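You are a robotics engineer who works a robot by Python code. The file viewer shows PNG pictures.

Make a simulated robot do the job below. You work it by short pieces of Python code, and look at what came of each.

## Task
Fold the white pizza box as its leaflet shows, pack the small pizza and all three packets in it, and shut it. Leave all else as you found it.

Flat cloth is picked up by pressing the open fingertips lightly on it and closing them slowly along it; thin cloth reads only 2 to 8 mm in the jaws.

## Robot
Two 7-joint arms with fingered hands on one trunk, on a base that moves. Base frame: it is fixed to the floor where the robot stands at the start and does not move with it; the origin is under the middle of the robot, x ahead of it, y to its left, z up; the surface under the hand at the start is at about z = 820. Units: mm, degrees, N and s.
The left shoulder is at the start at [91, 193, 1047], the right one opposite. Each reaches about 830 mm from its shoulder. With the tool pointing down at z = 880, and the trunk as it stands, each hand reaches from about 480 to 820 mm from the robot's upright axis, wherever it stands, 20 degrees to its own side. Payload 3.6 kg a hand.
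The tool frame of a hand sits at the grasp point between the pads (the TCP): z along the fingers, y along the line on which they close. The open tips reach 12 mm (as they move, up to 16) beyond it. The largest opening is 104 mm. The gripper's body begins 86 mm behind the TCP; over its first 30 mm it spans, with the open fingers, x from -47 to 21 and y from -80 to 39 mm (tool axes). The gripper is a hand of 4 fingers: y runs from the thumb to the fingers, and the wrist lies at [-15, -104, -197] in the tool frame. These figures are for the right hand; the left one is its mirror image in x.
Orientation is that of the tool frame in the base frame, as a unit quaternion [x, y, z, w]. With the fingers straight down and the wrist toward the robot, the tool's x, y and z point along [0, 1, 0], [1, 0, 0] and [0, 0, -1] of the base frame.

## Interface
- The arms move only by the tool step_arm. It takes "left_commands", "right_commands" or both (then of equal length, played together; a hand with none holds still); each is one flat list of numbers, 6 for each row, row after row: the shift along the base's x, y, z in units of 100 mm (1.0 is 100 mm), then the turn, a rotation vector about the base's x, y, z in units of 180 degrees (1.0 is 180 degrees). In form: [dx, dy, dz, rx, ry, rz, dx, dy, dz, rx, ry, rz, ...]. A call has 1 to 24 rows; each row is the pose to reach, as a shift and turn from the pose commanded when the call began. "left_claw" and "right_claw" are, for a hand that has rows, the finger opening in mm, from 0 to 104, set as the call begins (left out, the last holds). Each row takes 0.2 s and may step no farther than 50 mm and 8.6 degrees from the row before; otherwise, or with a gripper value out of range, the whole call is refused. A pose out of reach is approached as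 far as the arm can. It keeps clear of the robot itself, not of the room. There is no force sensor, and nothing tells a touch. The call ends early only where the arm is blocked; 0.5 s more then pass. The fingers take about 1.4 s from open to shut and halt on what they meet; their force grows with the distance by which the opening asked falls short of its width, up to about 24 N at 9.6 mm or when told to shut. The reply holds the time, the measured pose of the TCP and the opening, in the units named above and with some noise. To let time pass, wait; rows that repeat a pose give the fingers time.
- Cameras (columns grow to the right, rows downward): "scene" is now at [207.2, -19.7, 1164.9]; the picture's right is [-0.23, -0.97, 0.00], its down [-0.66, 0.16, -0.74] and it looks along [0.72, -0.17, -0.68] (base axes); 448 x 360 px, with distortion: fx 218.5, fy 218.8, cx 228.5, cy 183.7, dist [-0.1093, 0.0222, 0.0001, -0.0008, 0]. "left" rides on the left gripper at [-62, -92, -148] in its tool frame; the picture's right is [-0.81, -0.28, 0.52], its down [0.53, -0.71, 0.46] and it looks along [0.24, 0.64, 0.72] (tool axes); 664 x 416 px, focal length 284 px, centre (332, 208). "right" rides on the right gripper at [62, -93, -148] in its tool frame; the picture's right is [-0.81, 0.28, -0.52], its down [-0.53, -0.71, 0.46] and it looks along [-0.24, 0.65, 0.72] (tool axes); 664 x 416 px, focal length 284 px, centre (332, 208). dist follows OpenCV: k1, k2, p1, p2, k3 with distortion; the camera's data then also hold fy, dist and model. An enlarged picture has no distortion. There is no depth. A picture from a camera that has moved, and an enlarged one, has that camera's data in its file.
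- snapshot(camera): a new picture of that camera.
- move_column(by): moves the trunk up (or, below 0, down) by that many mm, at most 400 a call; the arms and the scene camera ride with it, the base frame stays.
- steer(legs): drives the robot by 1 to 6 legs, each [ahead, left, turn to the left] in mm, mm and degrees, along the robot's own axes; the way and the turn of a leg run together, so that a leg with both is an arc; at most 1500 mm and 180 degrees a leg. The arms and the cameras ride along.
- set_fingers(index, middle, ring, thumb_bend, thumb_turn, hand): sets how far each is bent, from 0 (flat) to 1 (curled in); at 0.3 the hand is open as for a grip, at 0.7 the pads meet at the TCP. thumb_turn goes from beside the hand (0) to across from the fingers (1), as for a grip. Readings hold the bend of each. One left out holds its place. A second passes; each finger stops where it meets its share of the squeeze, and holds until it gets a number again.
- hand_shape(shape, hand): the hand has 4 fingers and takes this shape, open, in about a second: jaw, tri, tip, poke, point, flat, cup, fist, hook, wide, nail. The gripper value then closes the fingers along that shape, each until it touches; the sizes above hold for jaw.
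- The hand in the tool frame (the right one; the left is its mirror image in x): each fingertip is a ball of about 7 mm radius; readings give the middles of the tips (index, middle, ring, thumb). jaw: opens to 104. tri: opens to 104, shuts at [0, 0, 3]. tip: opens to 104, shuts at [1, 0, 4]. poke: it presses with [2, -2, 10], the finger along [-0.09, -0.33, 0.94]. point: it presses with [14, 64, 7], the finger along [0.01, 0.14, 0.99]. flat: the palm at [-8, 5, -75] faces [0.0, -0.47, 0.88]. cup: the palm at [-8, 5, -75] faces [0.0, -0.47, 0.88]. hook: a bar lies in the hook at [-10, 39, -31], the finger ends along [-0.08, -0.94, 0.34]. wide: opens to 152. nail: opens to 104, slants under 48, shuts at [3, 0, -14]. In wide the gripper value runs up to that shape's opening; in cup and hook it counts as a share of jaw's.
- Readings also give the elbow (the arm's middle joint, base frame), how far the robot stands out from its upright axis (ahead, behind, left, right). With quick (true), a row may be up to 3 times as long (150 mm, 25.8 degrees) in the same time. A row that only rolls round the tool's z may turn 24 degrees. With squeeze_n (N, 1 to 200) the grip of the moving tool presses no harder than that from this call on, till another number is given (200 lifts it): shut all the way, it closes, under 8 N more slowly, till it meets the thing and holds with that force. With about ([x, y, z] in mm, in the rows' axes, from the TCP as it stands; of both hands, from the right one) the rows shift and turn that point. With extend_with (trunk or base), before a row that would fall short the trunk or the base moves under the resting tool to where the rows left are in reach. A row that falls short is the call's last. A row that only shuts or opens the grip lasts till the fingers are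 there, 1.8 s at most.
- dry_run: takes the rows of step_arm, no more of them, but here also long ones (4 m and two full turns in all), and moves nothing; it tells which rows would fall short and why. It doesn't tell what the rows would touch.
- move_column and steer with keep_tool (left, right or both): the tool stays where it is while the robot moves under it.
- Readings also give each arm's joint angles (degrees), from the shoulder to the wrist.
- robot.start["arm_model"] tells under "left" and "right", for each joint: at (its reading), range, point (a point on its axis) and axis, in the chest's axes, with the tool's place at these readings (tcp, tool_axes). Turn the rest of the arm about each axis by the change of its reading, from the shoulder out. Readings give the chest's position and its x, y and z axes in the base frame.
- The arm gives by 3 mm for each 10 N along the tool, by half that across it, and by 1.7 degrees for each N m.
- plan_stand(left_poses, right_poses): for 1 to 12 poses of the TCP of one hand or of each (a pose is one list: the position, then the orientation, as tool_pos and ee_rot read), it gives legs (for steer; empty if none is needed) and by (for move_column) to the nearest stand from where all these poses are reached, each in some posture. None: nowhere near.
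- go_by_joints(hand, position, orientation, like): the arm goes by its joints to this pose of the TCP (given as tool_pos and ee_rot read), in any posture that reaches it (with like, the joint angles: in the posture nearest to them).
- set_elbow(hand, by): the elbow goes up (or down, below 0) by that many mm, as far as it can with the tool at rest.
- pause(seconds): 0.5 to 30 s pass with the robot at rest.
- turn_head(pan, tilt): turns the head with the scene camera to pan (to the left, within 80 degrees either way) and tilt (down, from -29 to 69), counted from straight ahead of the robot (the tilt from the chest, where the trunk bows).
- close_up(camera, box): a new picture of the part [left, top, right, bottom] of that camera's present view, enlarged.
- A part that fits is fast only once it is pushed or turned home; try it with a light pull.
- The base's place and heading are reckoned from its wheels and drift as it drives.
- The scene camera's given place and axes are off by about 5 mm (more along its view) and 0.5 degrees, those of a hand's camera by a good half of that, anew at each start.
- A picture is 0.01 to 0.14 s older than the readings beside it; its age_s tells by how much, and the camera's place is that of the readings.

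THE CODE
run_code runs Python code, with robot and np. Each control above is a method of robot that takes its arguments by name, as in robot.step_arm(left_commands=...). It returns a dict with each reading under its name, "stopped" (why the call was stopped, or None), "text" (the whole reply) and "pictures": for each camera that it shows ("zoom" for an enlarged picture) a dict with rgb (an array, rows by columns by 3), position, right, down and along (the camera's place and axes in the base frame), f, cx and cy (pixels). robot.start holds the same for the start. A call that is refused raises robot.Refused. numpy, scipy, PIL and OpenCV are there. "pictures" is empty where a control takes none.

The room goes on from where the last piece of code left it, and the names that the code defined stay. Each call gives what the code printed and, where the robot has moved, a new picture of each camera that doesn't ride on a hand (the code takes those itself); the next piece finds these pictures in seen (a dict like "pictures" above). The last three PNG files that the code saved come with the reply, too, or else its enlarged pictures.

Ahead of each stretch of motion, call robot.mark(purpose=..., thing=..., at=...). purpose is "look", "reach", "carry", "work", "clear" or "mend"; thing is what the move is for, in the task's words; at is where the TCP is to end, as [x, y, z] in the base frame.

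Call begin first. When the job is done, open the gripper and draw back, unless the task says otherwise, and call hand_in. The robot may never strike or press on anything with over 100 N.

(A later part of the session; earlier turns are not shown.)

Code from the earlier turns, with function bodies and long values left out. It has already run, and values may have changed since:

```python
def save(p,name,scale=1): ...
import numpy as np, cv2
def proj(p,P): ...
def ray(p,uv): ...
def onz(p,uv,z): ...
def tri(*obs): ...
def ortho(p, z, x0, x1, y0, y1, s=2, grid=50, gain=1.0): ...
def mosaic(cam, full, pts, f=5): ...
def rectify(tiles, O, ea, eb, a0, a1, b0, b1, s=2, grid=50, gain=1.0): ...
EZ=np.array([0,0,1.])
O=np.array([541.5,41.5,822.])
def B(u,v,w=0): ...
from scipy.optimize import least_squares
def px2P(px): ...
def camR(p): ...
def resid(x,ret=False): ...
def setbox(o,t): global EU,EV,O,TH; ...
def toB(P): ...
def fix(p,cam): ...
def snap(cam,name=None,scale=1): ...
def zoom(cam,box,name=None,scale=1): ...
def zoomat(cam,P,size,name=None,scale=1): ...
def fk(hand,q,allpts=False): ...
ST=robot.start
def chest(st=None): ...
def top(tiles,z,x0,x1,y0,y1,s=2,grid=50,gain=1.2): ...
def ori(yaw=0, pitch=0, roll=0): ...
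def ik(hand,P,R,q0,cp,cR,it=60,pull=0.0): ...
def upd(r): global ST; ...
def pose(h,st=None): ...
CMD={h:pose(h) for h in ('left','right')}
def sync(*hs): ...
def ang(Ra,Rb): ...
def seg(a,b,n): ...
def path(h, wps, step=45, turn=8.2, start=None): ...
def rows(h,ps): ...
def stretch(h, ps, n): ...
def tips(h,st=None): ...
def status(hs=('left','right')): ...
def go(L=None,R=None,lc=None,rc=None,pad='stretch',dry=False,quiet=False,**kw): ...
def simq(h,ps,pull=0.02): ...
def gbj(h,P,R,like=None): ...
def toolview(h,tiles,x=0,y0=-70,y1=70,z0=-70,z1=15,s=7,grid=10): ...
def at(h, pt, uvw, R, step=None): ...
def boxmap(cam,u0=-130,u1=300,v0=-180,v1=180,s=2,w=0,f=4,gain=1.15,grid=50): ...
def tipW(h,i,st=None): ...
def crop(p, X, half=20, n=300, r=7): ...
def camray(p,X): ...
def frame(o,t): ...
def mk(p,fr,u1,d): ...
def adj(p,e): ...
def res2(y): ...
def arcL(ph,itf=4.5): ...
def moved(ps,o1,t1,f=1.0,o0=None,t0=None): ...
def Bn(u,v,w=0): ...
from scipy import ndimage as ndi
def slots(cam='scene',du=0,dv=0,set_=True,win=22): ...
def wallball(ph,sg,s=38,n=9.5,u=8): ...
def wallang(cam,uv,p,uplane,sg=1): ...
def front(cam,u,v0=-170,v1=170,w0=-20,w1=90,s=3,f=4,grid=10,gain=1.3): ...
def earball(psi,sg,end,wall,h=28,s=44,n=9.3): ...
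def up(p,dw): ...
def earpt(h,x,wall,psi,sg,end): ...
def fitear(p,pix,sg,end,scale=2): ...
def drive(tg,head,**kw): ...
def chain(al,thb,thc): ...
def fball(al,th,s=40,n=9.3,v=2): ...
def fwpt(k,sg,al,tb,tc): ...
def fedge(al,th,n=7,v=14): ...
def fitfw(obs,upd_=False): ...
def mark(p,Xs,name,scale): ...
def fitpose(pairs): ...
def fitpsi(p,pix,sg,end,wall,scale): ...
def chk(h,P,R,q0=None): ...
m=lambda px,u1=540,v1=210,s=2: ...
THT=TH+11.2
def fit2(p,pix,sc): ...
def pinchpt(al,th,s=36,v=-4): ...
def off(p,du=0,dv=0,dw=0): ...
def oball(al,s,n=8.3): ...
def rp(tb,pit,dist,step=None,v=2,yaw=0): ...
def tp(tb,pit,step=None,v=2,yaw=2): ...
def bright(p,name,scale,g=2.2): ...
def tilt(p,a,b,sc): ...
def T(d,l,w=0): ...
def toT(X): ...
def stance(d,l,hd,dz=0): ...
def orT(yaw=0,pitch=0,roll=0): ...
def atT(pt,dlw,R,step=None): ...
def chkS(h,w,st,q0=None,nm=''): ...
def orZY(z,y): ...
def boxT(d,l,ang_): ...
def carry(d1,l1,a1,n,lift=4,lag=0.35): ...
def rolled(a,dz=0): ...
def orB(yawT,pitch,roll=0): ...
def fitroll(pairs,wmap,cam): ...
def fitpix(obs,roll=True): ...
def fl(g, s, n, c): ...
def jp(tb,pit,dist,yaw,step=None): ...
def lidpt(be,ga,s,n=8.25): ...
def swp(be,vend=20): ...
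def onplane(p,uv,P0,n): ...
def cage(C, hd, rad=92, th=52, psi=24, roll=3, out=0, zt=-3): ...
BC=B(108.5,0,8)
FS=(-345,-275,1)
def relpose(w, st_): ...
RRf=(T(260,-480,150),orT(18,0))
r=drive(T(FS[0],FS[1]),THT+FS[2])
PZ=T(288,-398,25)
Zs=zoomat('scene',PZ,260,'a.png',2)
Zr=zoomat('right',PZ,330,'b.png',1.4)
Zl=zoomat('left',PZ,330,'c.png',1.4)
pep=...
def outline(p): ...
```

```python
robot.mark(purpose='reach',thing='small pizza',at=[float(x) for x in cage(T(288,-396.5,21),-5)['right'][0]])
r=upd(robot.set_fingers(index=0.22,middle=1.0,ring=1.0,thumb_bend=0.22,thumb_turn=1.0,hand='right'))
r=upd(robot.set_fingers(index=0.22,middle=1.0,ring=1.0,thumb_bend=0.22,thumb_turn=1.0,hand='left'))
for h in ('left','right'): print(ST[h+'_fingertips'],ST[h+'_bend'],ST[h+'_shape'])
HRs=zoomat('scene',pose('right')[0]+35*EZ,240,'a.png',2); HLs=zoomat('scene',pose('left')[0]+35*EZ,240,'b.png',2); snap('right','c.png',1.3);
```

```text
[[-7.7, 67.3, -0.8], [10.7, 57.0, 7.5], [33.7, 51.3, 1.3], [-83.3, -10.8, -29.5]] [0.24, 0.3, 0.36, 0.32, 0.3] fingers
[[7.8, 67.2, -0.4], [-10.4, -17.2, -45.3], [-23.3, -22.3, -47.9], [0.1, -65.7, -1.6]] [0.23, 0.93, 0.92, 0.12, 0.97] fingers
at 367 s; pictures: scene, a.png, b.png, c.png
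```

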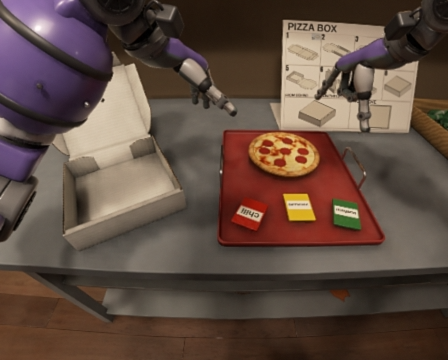

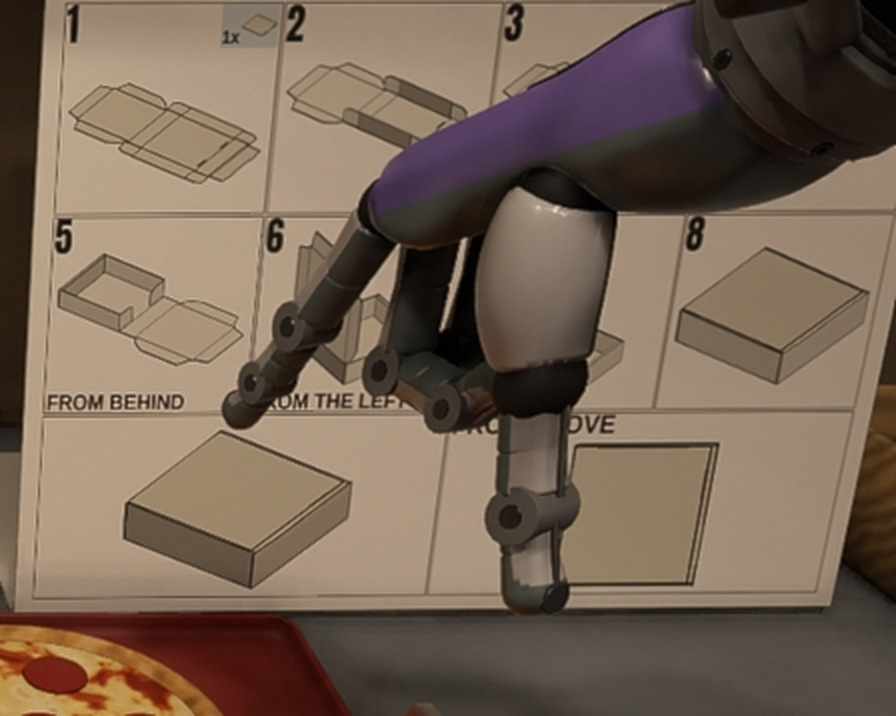

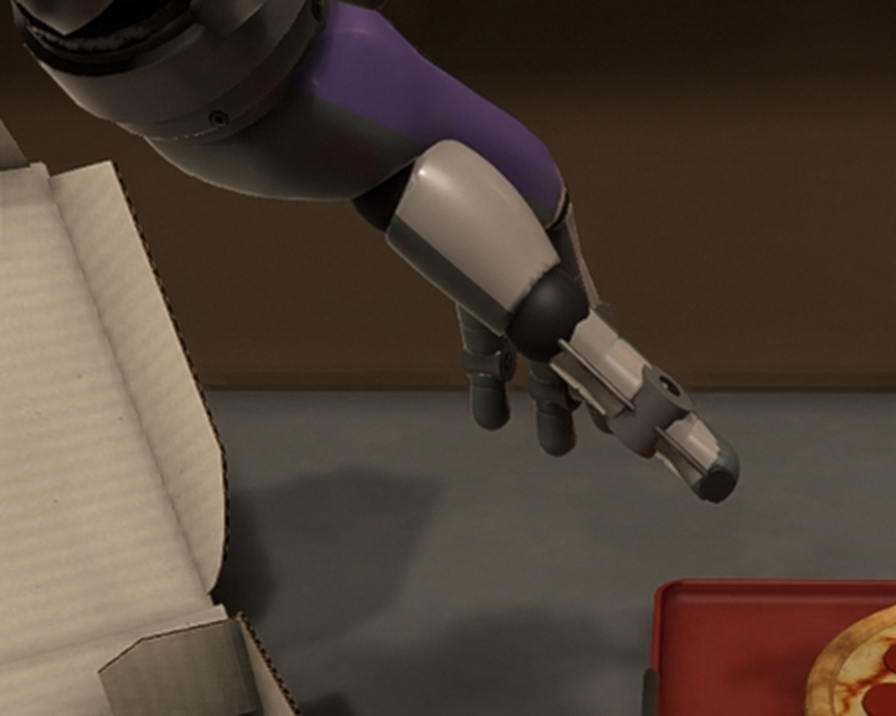

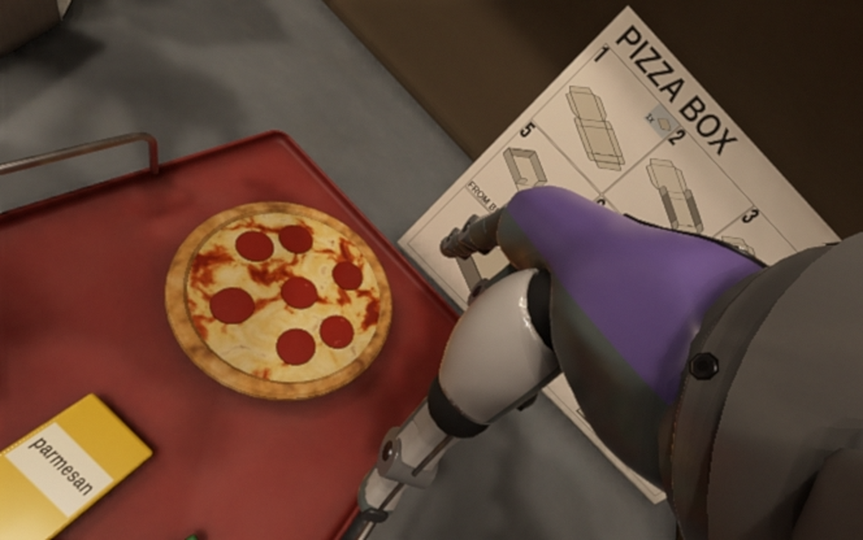

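```python
r=upd(robot.set_fingers(index=1.0,middle=1.0,ring=0.22,thumb_bend=0.22,thumb_turn=1.0,hand='left'))
print(ST['left_fingertips'],ST['left_bend'])
r=upd(robot.set_fingers(index=1.0,ring=0.22,hand='right'))
for h in ('left','right'): print(ST[h+'_fingertips'],ST[h+'_bend'],ST[h+'_shape'])
HRs=zoomat('scene',pose('right')[0]+35*EZ,240,'a.png',2); HLs=zoomat('scene',pose('left')[0]+35*EZ,240,'b.png',2); snap('right','c.png',1.3);
```

```text
[[-7.8, 14.0, 7.4], [10.3, 8.2, -0.1], [28.8, 70.9, -3.9], [-44.8, -66.6, -8.8]] [0.6, 0.71, 0.22, 0.25, 0.69]
[[-5.0, -7.8, -4.9], [10.7, -20.9, -31.9], [28.8, 70.9, -3.9], [-0.4, -66.6, -0.5]] [0.76, 0.88, 0.22, 0.24, 0.97] fingers
[[9.4, 20.0, 6.1], [-9.8, -8.5, -56.3], [-26.4, -2.8, -33.4], [0.1, -65.7, -1.6]] [0.59, 1.0, 0.83, 0.19, 0.98] fingers
at 370 s; pictures: scene, a.png, b.png, c.png
```

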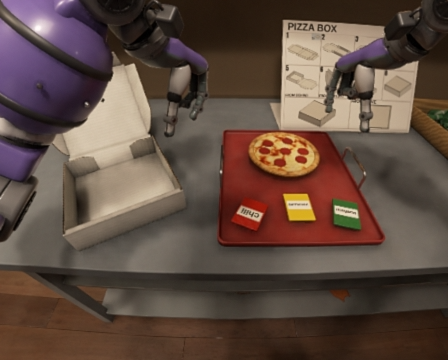

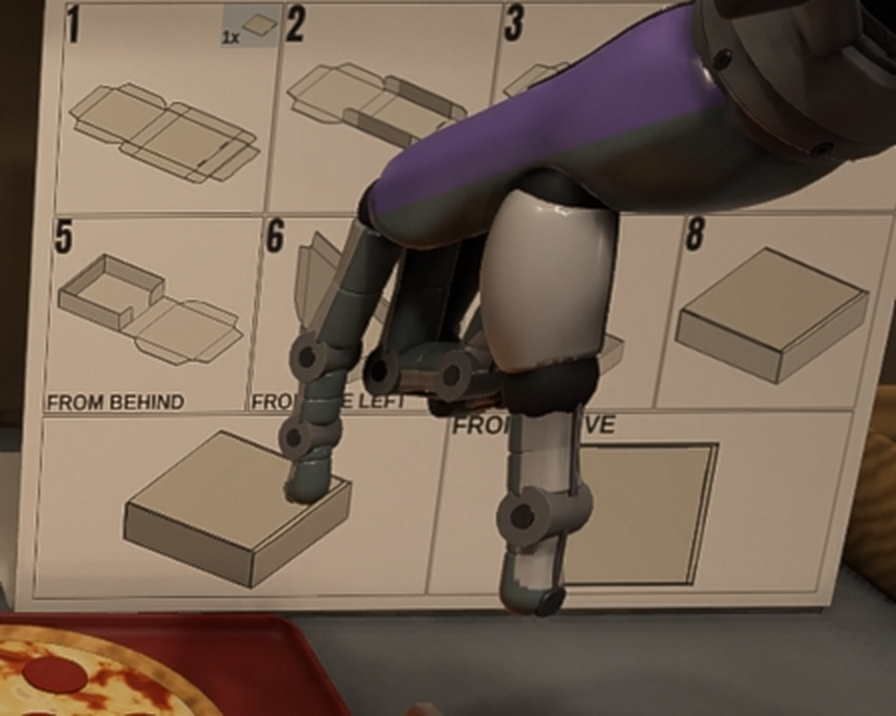

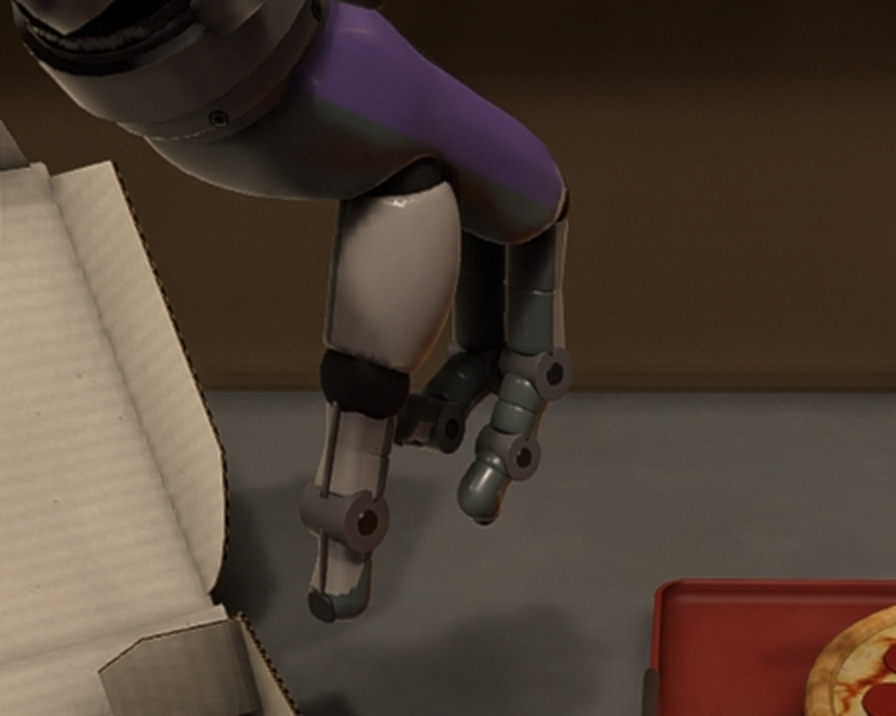

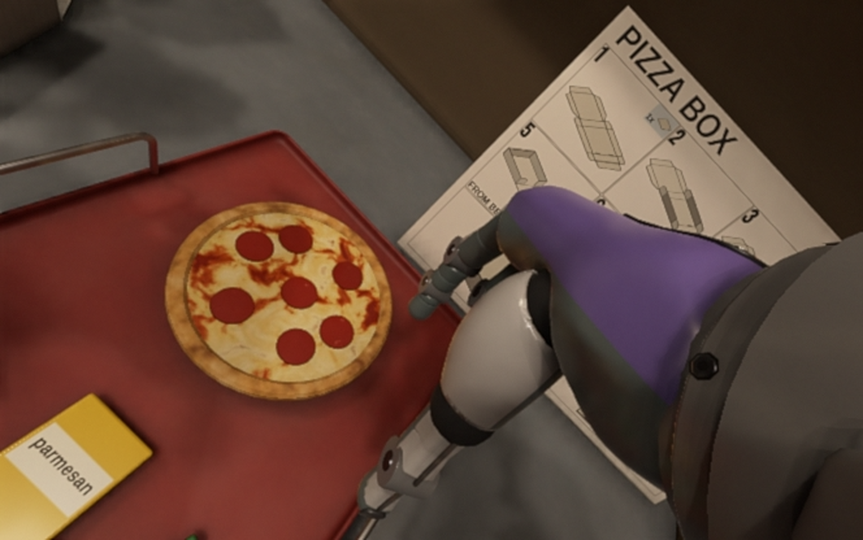

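```python
PINS={'left':(np.array([-0.4,-66.6,-0.5]),np.array([28.8,70.9,-3.9])),'right':(np.array([0.2,-66.2,-1.0]),np.array([-28.8,70.9,-3.9]))}
def cage(C,hd,out=0,rad=92,psi=3,roll=13):
    res={}
    for h,s in (('left',1),('right',-1)):
        a,b=PINS[h]; y=(b-a)/np.linalg.norm(b-a); z=np.array([0,0,1.]); z-=y*(z@y); z/=np.linalg.norm(z); Ft=np.stack([np.cross(y,z),y,z],1)
        R=orT(hd-s*psi,0,-s*roll)@Ft.T
        an=np.radians(THT+hd+s*(90-psi)); er=np.array([np.cos(an),np.sin(an),0])
        M=C+er*(np.sqrt(rad**2-(np.linalg.norm(b-a)/2)**2)+out)
        res[h]=(M-R@((a+b)/2),R)
    return res
c=cage(BC,TH-THT)
for h,s in (('left',-1),('right',1)):
    P,R=c[h]
    for nm,pt in (('thumb',PINS[h][0]),('ring',PINS[h][1]),('cam',[62*s,-93,-148]),('idxMCP',[24*s,21,-65]),('ringlink',[-42*s,38,-45]),('thumbIP',[-11*s,-62,-25]),('thumbMCP',[-12*s,-58,-50]),('wrist',[-15*s,-104,-197]),('palm',[-47*s,0,-75]),('midPIP',[-11*s,10,-18])):
        print(h,nm,toB(P+R@np.array(pt,float)).round(0))
cp,cR=chest()
PZ=T(288,-396.7,21)
for nm,C,hd in (('pz',PZ,-5),('pzup',PZ+80*EZ,-5),('boxup',BC+90*EZ,TH-THT),('box',BC,TH-THT)):
    c=cage(C,hd); print(nm); chk('left',*c['left']); chk('right',*c['right'])
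im=boxmap('scene',-60,330,-170,170,s=2); im.save('bm.png')
```

```text
left thumb [41. 63.  8.]
left ring [182.  56.   8.]
left cam [  5.  45. 165.]
left idxMCP [122.  33.  78.]
left ringlink [155.  86.  44.]
left thumbIP [50. 78. 29.]
left thumbMCP [55. 83. 54.]
left wrist [ 16. 131. 195.]
left palm [121. 107.  71.]
left midPIP [119.  58.  24.]
right thumb [ 42. -63.   8.]
right ring [182. -56.   8.]
right cam [  5. -45. 164.]
right idxMCP [122. -33.  78.]
right ringlink [155. -86.  44.]
right thumbIP [ 49. -78.  29.]
right thumbMCP [ 54. -84.  53.]
right wrist [  15. -131.  195.]
right palm [ 120. -107.   71.]
right midPIP [119. -58.  24.]
pz
left [  48. -327.   22.] [101.   9. -55.  78.  45. -74.  38.] err 0.0 margin 32 elb [-28.  62. 111.]
right [  -5. -403.   22.] [109.  52. -70.  96.  69. -59.  39.] err 0.0 margin 48 elb [-413. -455.  174.]
pzup
left [  48. -327.  102.] [111.   8. -54.  77.  52. -80.  39.] err 0.0 margin 31 elb [-16.  51. 162.]
right [  -5. -403.  102.] [118.  51. -67.  95.  75. -68.  38.] err 0.0 margin 47 elb [-403. -457.  206.]
boxup
left [106.  46.  99.] [ 82.  68. -26. 127.  62. -88.  62.] err 0.0 margin 17 elb [-59. 379. 155.]
right [106. -46.  99.] [122.   5. -73.  79.  74. -66.  34.] err 0.0 margin 28 elb [-206. -303.  212.]
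box
left [106.  46.   9.] [ 61.  67. -22. 128.  50. -77.  63.] err 0.0 margin 16 elb [-85. 391. 117.]
right [106. -46.   9.] [113.   6. -78.  80.  67. -59.  34.] err 0.0 margin 29 elb [-214. -305.  161.]
at 370 s; pictures: bm.png
```

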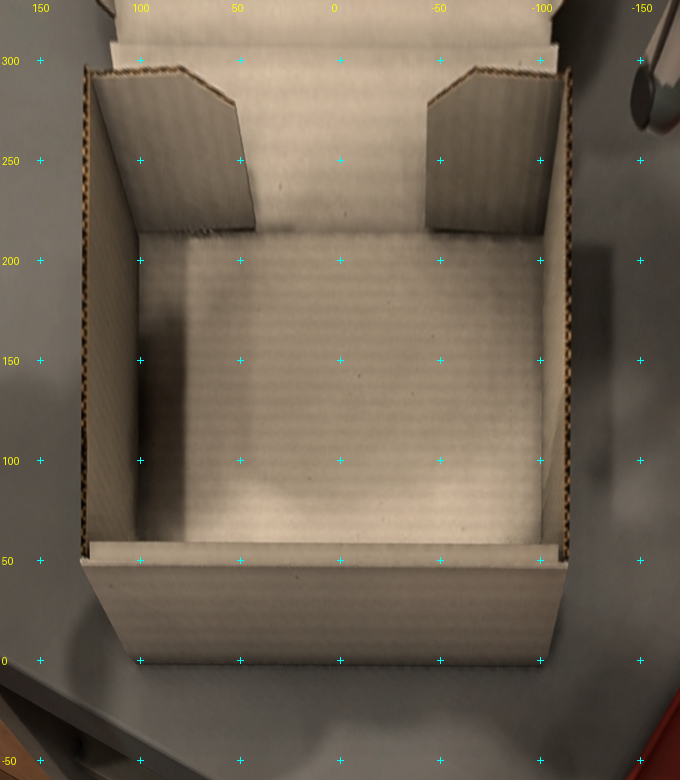

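```python
c=cage(PZ+45*EZ,-5,out=11); c0=cage(PZ+85*EZ,-5,out=25)
pl=path('left',[c0['left']+(28,),c['left']+(20,)]); pr=path('right',[c0['right']+(28,),c['right']+(20,)])
print(len(pl),len(pr))
go(L=pl,R=pr,quiet=True)
def pinrep(C):
    for h in ('left','right'):
        P,R=pose(h); print(h,'err',(toT(P)-toT(CMD[h][0])).round(1),round(ang(R,CMD[h][1]),1),ST[h+'_fingertips'],ST[h+'_bend'])
        for i in (3,2):
            X=tipW(h,i)-C; print('    r',round(float(np.hypot(*X[:2])),1),'w',round(float(tipW(h,i)[2]-O[2]),1))
pinrep(PZ)
zoomat('scene',PZ+30*EZ,330,'a.png',2); snap('right','b.png',1.3); snap('left','c.png',1.3);
```

```text
9 5
["left joints allow a turn about the tool's z of: [70.0, -80.0]", "right joints allow a turn about the tool's z of: [140.0, -100.0]"]
left err [ 0.6  0.3 -0.5] 0.2 [[-4.6, -18.0, -34.3], [10.0, -7.5, -57.4], [28.8, 70.9, -3.9], [-0.4, -66.6, -0.5]] [0.88, 1.0, 0.22, 0.24, 0.97]
    r 99.2 w 65.4
    r 100.2 w 65.8
right err [-0.4  0.7 -0.2] 0.2 [[3.3, -17.6, -21.7], [-9.8, -8.5, -56.3], [-28.3, 49.1, -4.0], [0.1, -65.7, -1.6]] [0.83, 1.0, 0.39, 0.35, 1.0]
    r 99.1 w 66.5
    r 88.2 w 65.3
at 372 s; pictures: scene, a.png, b.png, c.png
```

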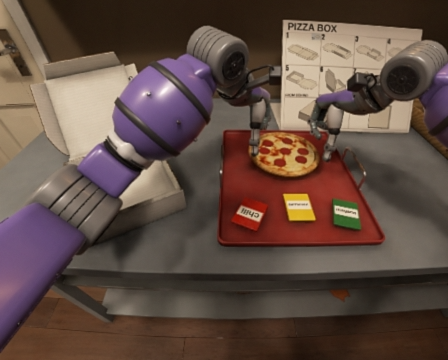

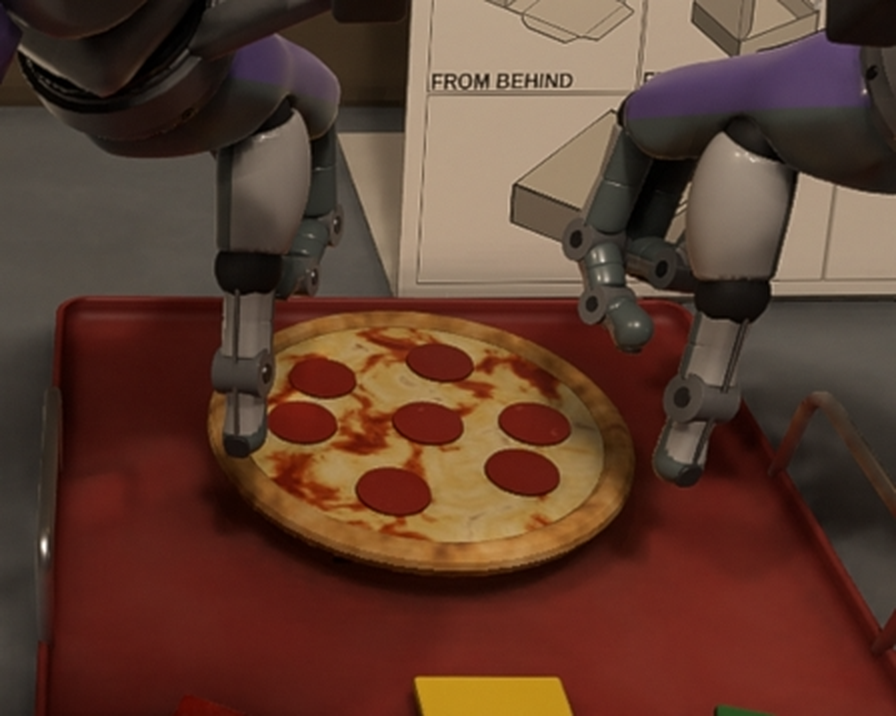

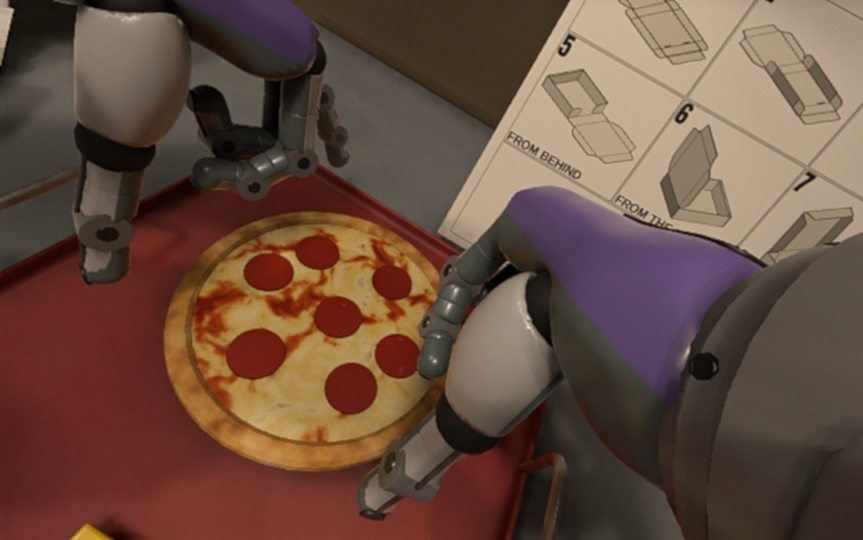

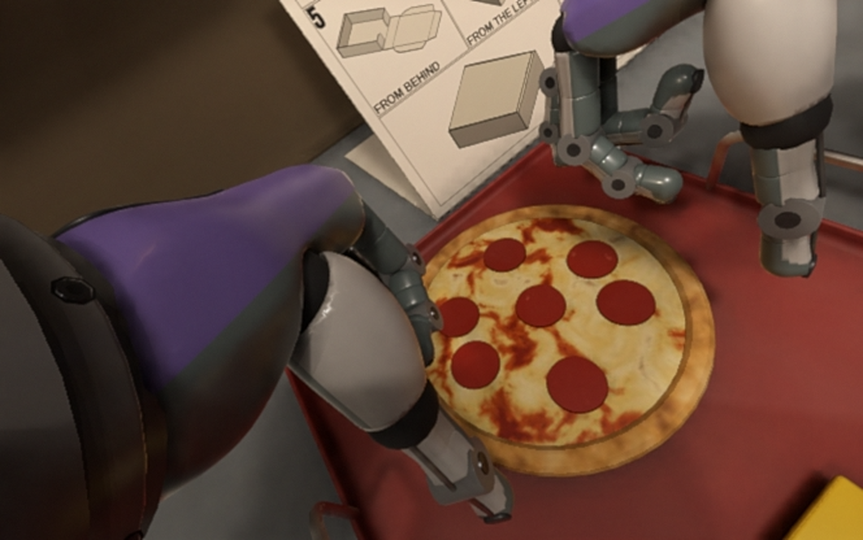

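```python
r=upd(robot.pause(seconds=2)); pinrep(PZ)
snap('right','b.png',1.3); snap('left','c.png',1.3);
```

```text
left err [ 0.4  0.3 -0.1] 0.2 [[-5.6, -6.9, -56.7], [10.0, -7.5, -57.4], [28.8, 70.9, -3.9], [-0.4, -66.6, -0.5]] [0.99, 1.0, 0.22, 0.24, 0.97]
    r 99.5 w 65.8
    r 99.9 w 66.2
right err [-0.2  0.4  0.1] 0.0 [[4.3, -15.1, -46.6], [-9.8, -8.5, -56.3], [-28.7, 70.8, -4.7], [0.1, -65.7, -1.6]] [0.93, 1.0, 0.22, 0.2, 0.98]
    r 99.1 w 66.6
    r 99.1 w 66.9
at 374 s; pictures: scene, b.png, c.png
```

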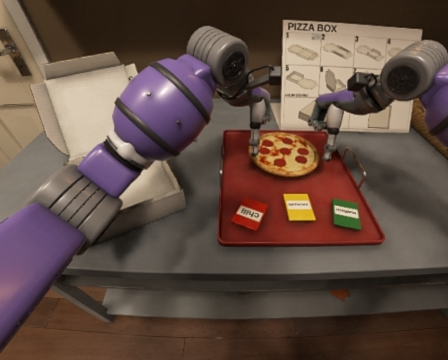

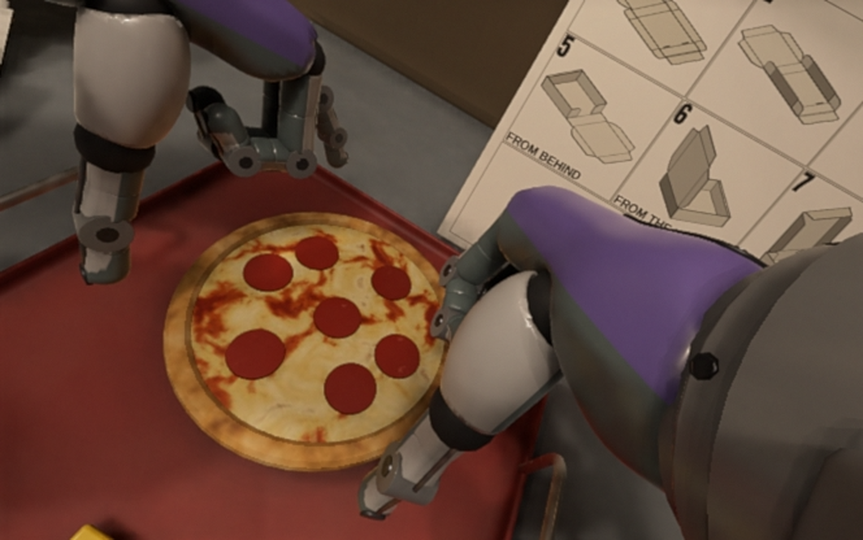

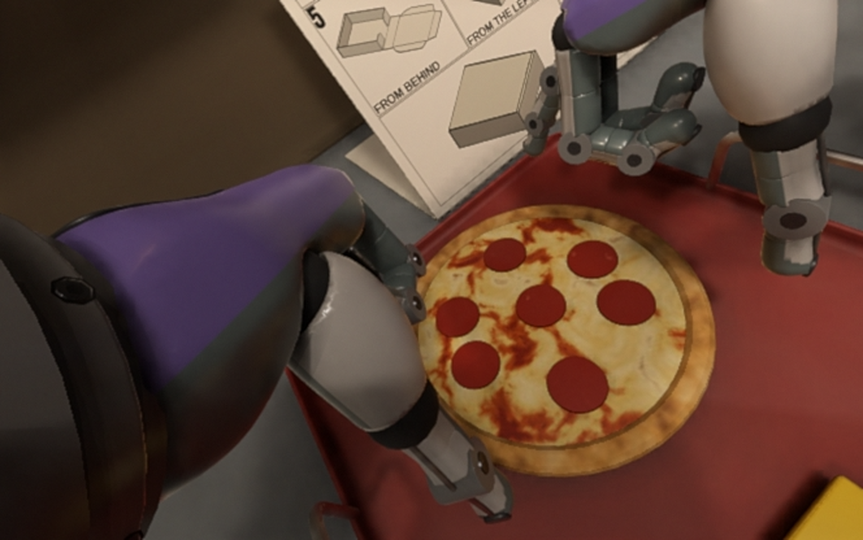

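```python
PINS['right']=(np.array(ST['right_fingertips'][3]),np.array(ST['right_fingertips'][2]))
c1=cage(PZ+18*EZ,-5,out=11); c=cage(PZ,-5,out=10)
go(L=path('left',[c1['left']+(14,),c['left']+(9,)]),R=path('right',[c1['right']+(14,),c['right']+(9,)]),quiet=True)
pinrep(PZ)
pa=zoomat('scene',PZ,260,'a.png',2); pb=zoomat('right',PZ,330,'b.png',1.4); pc=zoomat('left',PZ,330,'c.png',1.4)
def ring(p,name,sc,C,ws=(17,28),rad=85):
    Xs=[(np.array([C[0]+rad*np.cos(t),C[1]+rad*np.sin(t),O[2]+w]),0.1) for t in np.radians(np.arange(0,360,15)) for w in ws]
    Xs+=[(tipW(h,i),7) for h in ('left','right') for i in (2,3)]
    mark(p,Xs,name,sc)
ring(pa,'a.png',2,PZ); ring(pb,'b.png',1.4,PZ); ring(pc,'c.png',1.4,PZ)
```

```text
["left joints allow a turn about the tool's z of: [70.0, -90.0]", "right joints allow a turn about the tool's z of: [140.0, -100.0]"]
left err [ 0.4 -0.  -0.1] 0.2 [[-5.1, -6.1, -58.4], [10.0, -7.5, -57.4], [28.8, 70.9, -3.9], [-0.4, -66.6, -0.5]] [1.0, 1.0, 0.22, 0.24, 0.97]
    r 98.6 w 20.8
    r 99.0 w 21.2
right err [-0.6  0.8 -0.6] 0.1 [[4.6, -4.2, -57.8], [-9.8, -8.5, -56.3], [-28.7, 70.8, -4.7], [0.1, -65.7, -1.6]] [1.0, 1.0, 0.22, 0.21, 0.98]
    r 98.7 w 20.4
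    r 97.8 w 20.2
at 375 s; pictures: scene, a.png, b.png, c.png
```

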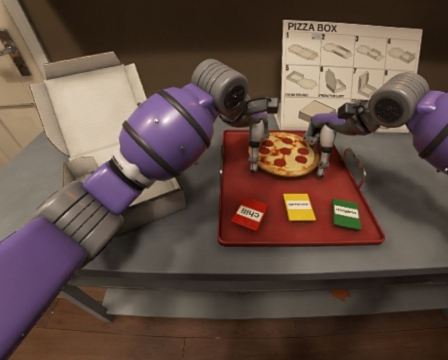

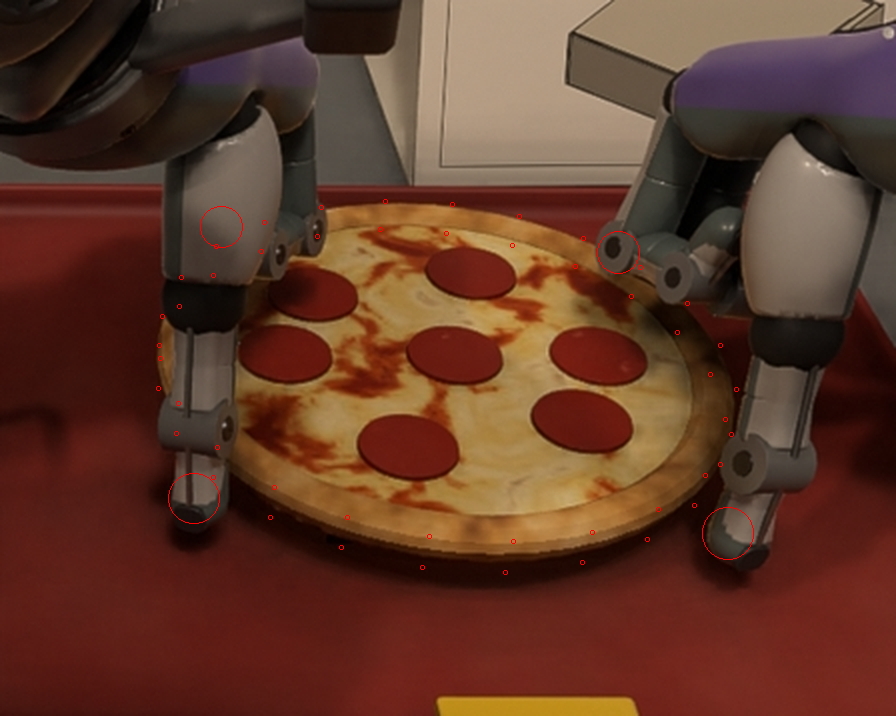

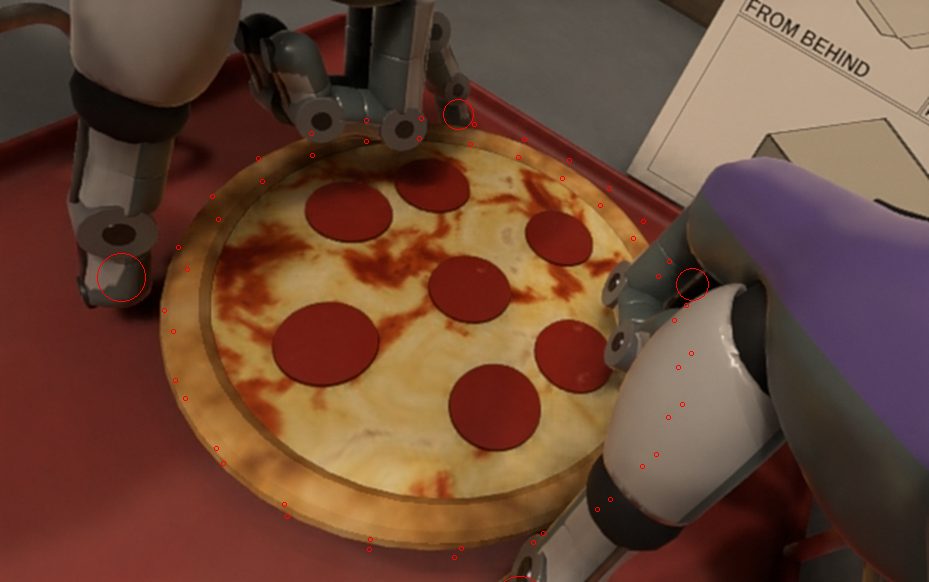

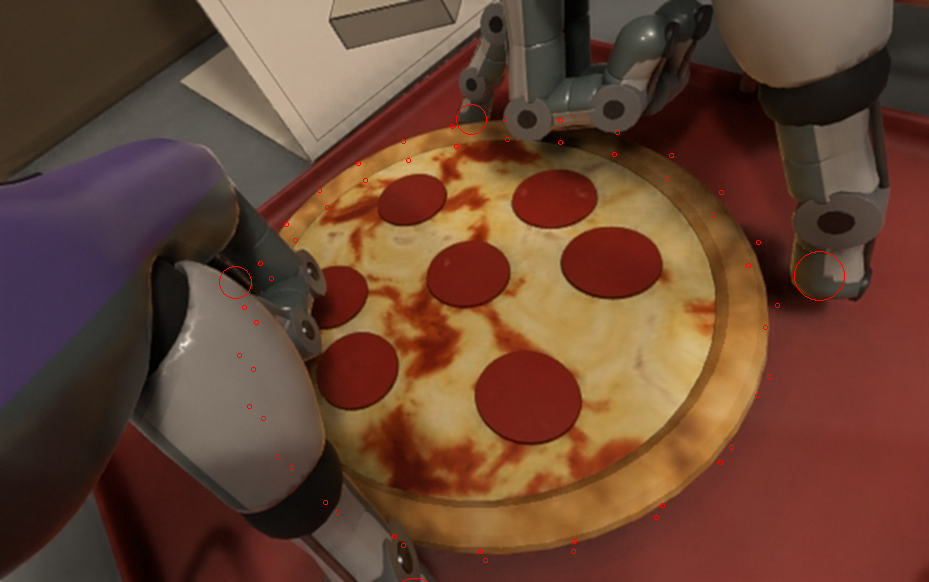

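```python
robot.mark(purpose='reach',thing='small pizza',at=[float(x) for x in cage(PZ,-5,out=-2)['right'][0]])
cs=[cage(PZ+1*EZ,-5,out=o) for o in (6,3,1,-0.5,-1.5)]
go(L=[c['left'] for c in cs],R=[c['right'] for c in cs],quiet=True)
pinrep(PZ)
pa=zoomat('scene',PZ,260); pb=zoomat('right',PZ,330); pc=zoomat('left',PZ,330)
ring(pa,'a.png',2,PZ,(26,)); ring(pb,'b.png',1.4,PZ,(26,)); ring(pc,'c.png',1.4,PZ,(26,))
```

```text
["left joints allow a turn about the tool's z of: [70.0, -80.0]", "right joints allow a turn about the tool's z of: [140.0, -100.0]"]
left err [ 0.6  1.3 -0.2] 0.1 [[-5.1, -6.1, -58.4], [10.0, -7.5, -57.4], [27.9, 71.6, -4.9], [0.3, -65.3, -0.6]] [1.0, 1.0, 0.22, 0.24, 0.99]
    r 90.8 w 21.9
    r 92.1 w 23.0
right err [-0.5 -0.2  0.3] 0.1 [[4.6, -4.2, -57.8], [-9.8, -8.5, -56.3], [-28.7, 70.8, -4.7], [0.1, -65.7, -1.6]] [1.0, 1.0, 0.22, 0.21, 0.98]
    r 91.5 w 22.2
    r 90.8 w 22.3
at 377 s; pictures: scene, a.png, b.png, c.png
```

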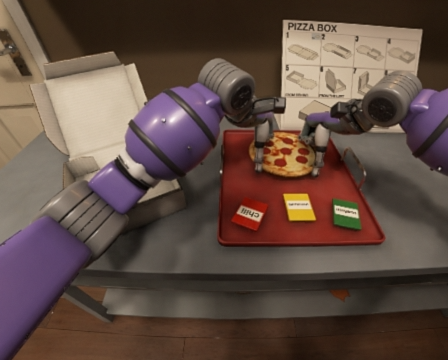

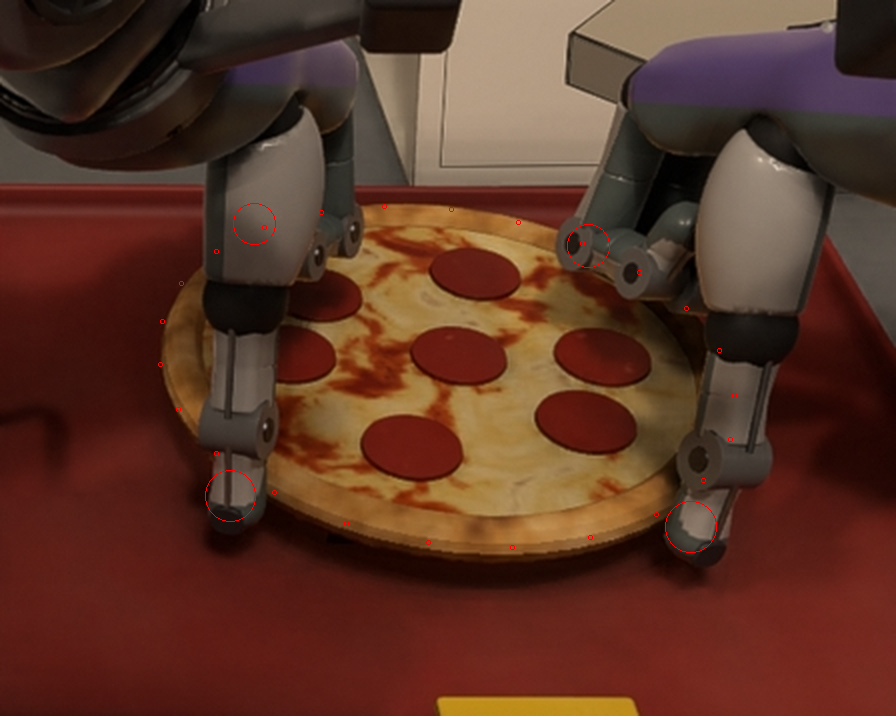

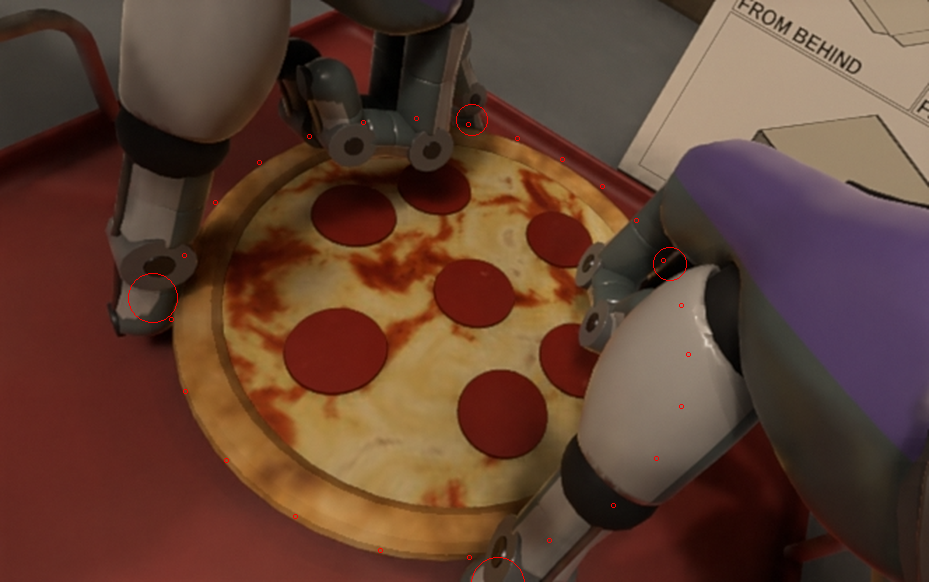

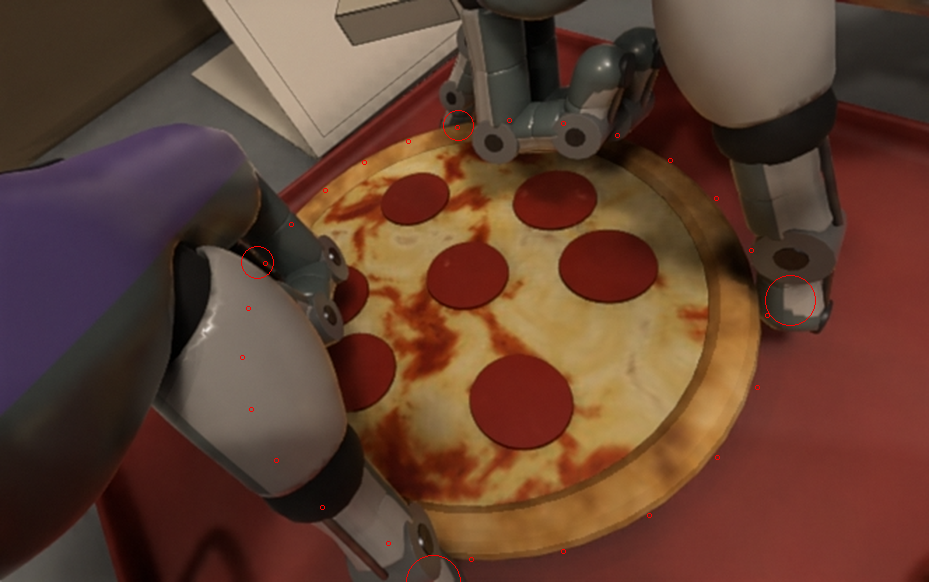

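```python
robot.mark(purpose='carry',thing='small pizza',at=[float(x) for x in cage(BC,TH-THT,out=-3)['right'][0]])
cs=[cage(PZ+z*EZ,-5,out=o) for o,z in ((-2.5,1),(-3,1),(-3,3),(-3,7),(-3,12),(-3,18))]
go(L=[c['left'] for c in cs],R=[c['right'] for c in cs],quiet=True)
pinrep(PZ)
pa=zoomat('scene',PZ+10*EZ,260); pb=zoomat('right',PZ+18*EZ,330); pc=zoomat('left',PZ+18*EZ,330)
ring(pa,'a.png',2,PZ,(43,)); ring(pb,'b.png',1.4,PZ,(43,)); ring(pc,'c.png',1.4,PZ,(43,))
```

```text
["left joints allow a turn about the tool's z of: [70.0, -80.0]", "right joints allow a turn about the tool's z of: [140.0, -100.0]"]
left err [ 0.   0.1 -1.1] 0.1 [[-5.1, -6.1, -58.4], [10.0, -7.5, -57.4], [30.2, 69.6, -1.6], [-2.2, -59.6, 0.7]] [1.0, 1.0, 0.22, 0.34, 0.97]
    r 83.0 w 37.4
    r 90.0 w 35.4
right err [-0.9 -1.6 -0.3] 0.1 [[4.6, -4.2, -57.8], [-9.8, -8.5, -56.3], [-27.8, 70.2, -1.8], [2.4, -62.5, 0.2]] [1.0, 1.0, 0.22, 0.38, 0.98]
    r 87.6 w 37.5
    r 89.0 w 36.0
at 378 s; pictures: scene, a.png, b.png, c.png
```

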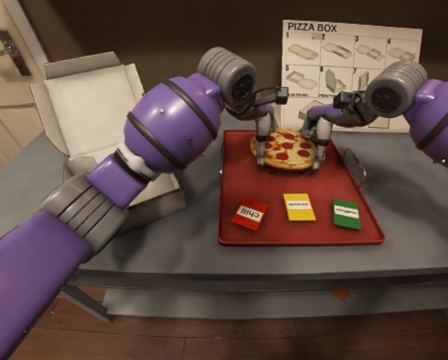

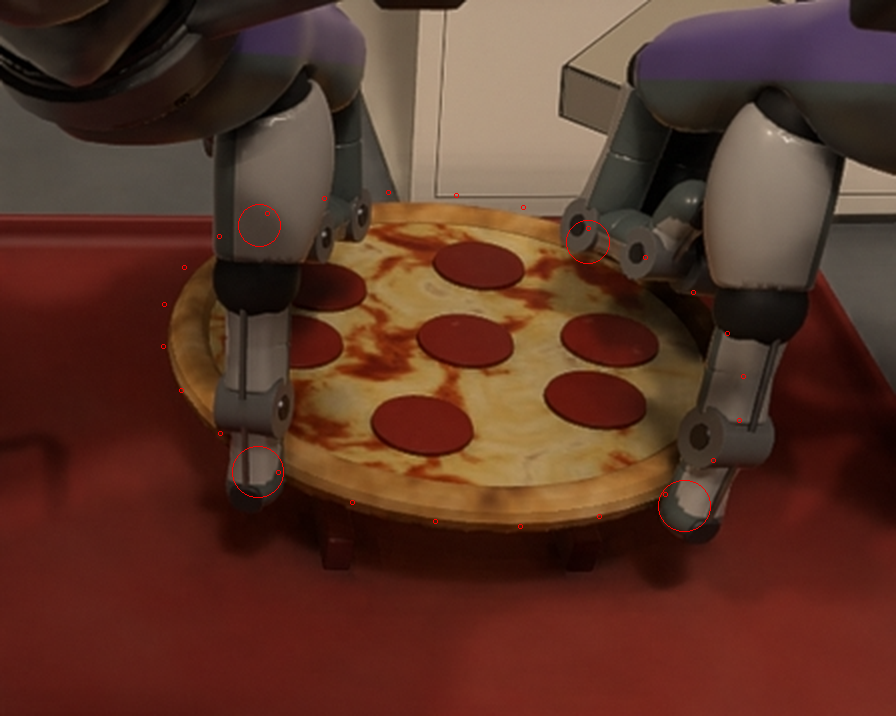

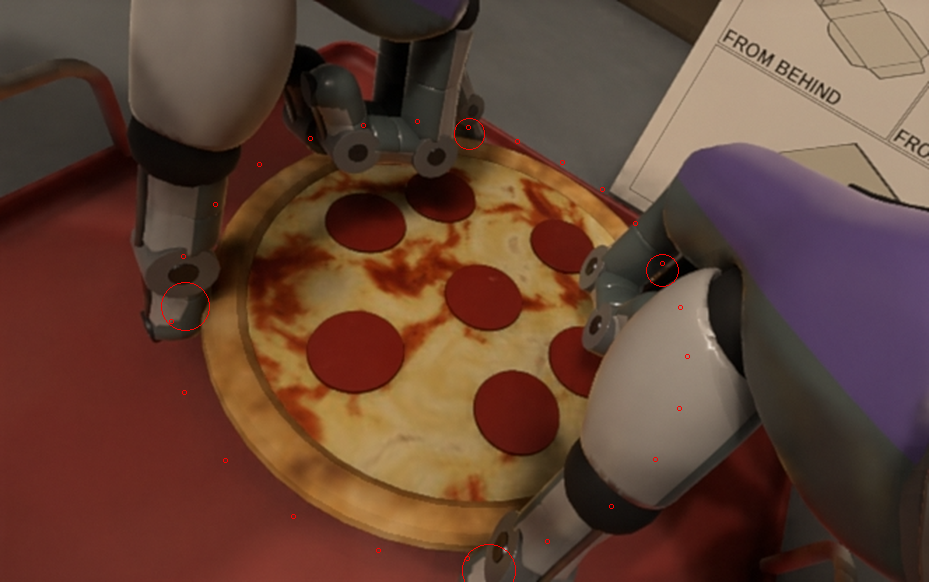

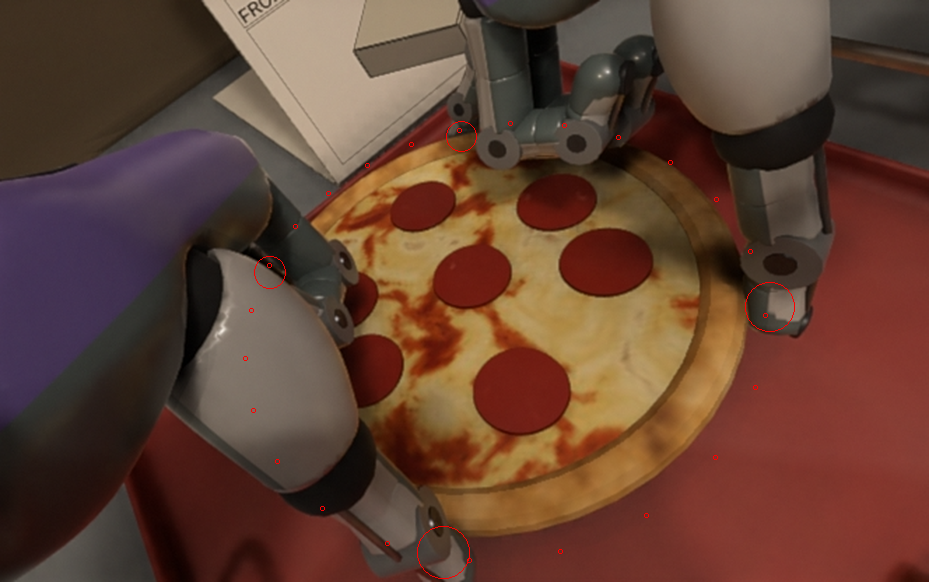

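```python
pep={'c':((465,341),(483,297),(472,276)),'n':((422,425),(355,351),(521,391)),'f':((479,265),(562,246),(423,206)),'r1':((609,339),None,(557,201)),'r2':((595,399),(516,412),(606,261)),'l1':(None,(364,222),None)}
Xs=[]
for k,(a,b,c_) in pep.items():
    ob=[(p,np.array(q)/s) for p,q,s in ((pa,a,2),(pb,b,1.4),(pc,c_,1.4)) if q]
    if len(ob)>1:
        X,e=tri(*ob); print(k,toT(X).round(1),e); Xs.append(toT(X))
Xs=np.array(Xs); co=np.linalg.lstsq(np.c_[Xs[:,:2]-[288,-397],np.ones(len(Xs))],Xs[:,2],rcond=None)[0]; print('slope deg',np.degrees(co[:2]).round(1),co[2])
for h in ('left','right'):
    for i in (3,2): print(h,i,toT(tipW(h,i)).round(1))
```

```text
c [ 289.3 -402.5   41.3] [0.4, 0.6, 0.5]
n [ 247.5 -382.4   41.8] [0.4, 0.6, 0.6]
f [ 330.6 -414.6   41.4] [0.6, 0.7, 0.5]
r1 [ 289.3 -445.3   42.4] [0.3, 0.3]
r2 [ 258.7 -433.6   42.7] [0.4, 0.7, 0.6]
slope deg [-0.8 -1.3] 41.44124329633966
left 3 [ 232.2 -335.2   37.4]
left 2 [ 364.6 -349.5   35.4]
right 3 [ 218.1 -449.6   37.5]
right 2 [ 354.1 -456.3   36. ]
at 378 s; pictures: none, as the robot has not moved
```

```python
H1=TH-THT; C1=B(107,1,78); cs=[]
for z,o in ((26,-3.5),(38,-4),(53,-4),(68,-4)): cs.append(cage(PZ+z*EZ,-5,out=o))
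n=20
for i in range(1,n+1):
    t=i/n; s=0.5-0.5*np.cos(np.pi*t); C=PZ+(C1-PZ)*s; C[2]=O[2]+89+(78-89)*s+20*np.sin(np.pi*t)
    cs.append(cage(C,-5+(H1+5)*s,out=-4))
go(L=[c['left'] for c in cs],R=[c['right'] for c in cs],dry=True)
go(L=[c['left'] for c in cs],R=[c['right'] for c in cs],quiet=True)
pinrep(C1)
pa=zoomat('scene',B(108,0,50),360,'a.png',2); pb=snap('right','b.png',1.4); pc=snap('left','c.png',1.4)
```

```text
24 rows; every row is in reach
left fingertips at the last pose, as now bent (base frame): [[616.0, 32.0, 958.0], [616.0, 46.0, 954.0], [694.0, 49.0, 898.0], [563.0, 24.0, 899.0]]
right fingertips at the last pose, as now bent (base frame): [[638.0, -69.0, 958.0], [642.0, -83.0, 954.0], [715.0, -52.0, 898.0], [583.0, -86.0, 900.0]]
["left joints allow a turn about the tool's z of: [220.0, -130.0]", "right joints allow a turn about the tool's z of: [80.0, -70.0]"]
left err [ 0.1  0.1 -1.7] 0.2 [[-5.1, -6.1, -58.4], [10.0, -7.5, -57.4], [29.1, 70.8, -3.7], [0.3, -65.7, -1.4]] [1.0, 1.0, 0.22, 0.26, 0.97]
    r 89.0 w 77.0
    r 89.7 w 76.0
right err [-2.4  1.7  0.5] 0.1 [[4.6, -4.2, -57.8], [-9.8, -8.5, -56.3], [-27.2, 71.1, -4.5], [-0.1, -66.0, -0.9]] [1.0, 1.0, 0.22, 0.37, 0.98]
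    r 88.9 w 77.8
    r 85.9 w 78.5
at 384 s; pictures: scene, a.png, b.png, c.png
```

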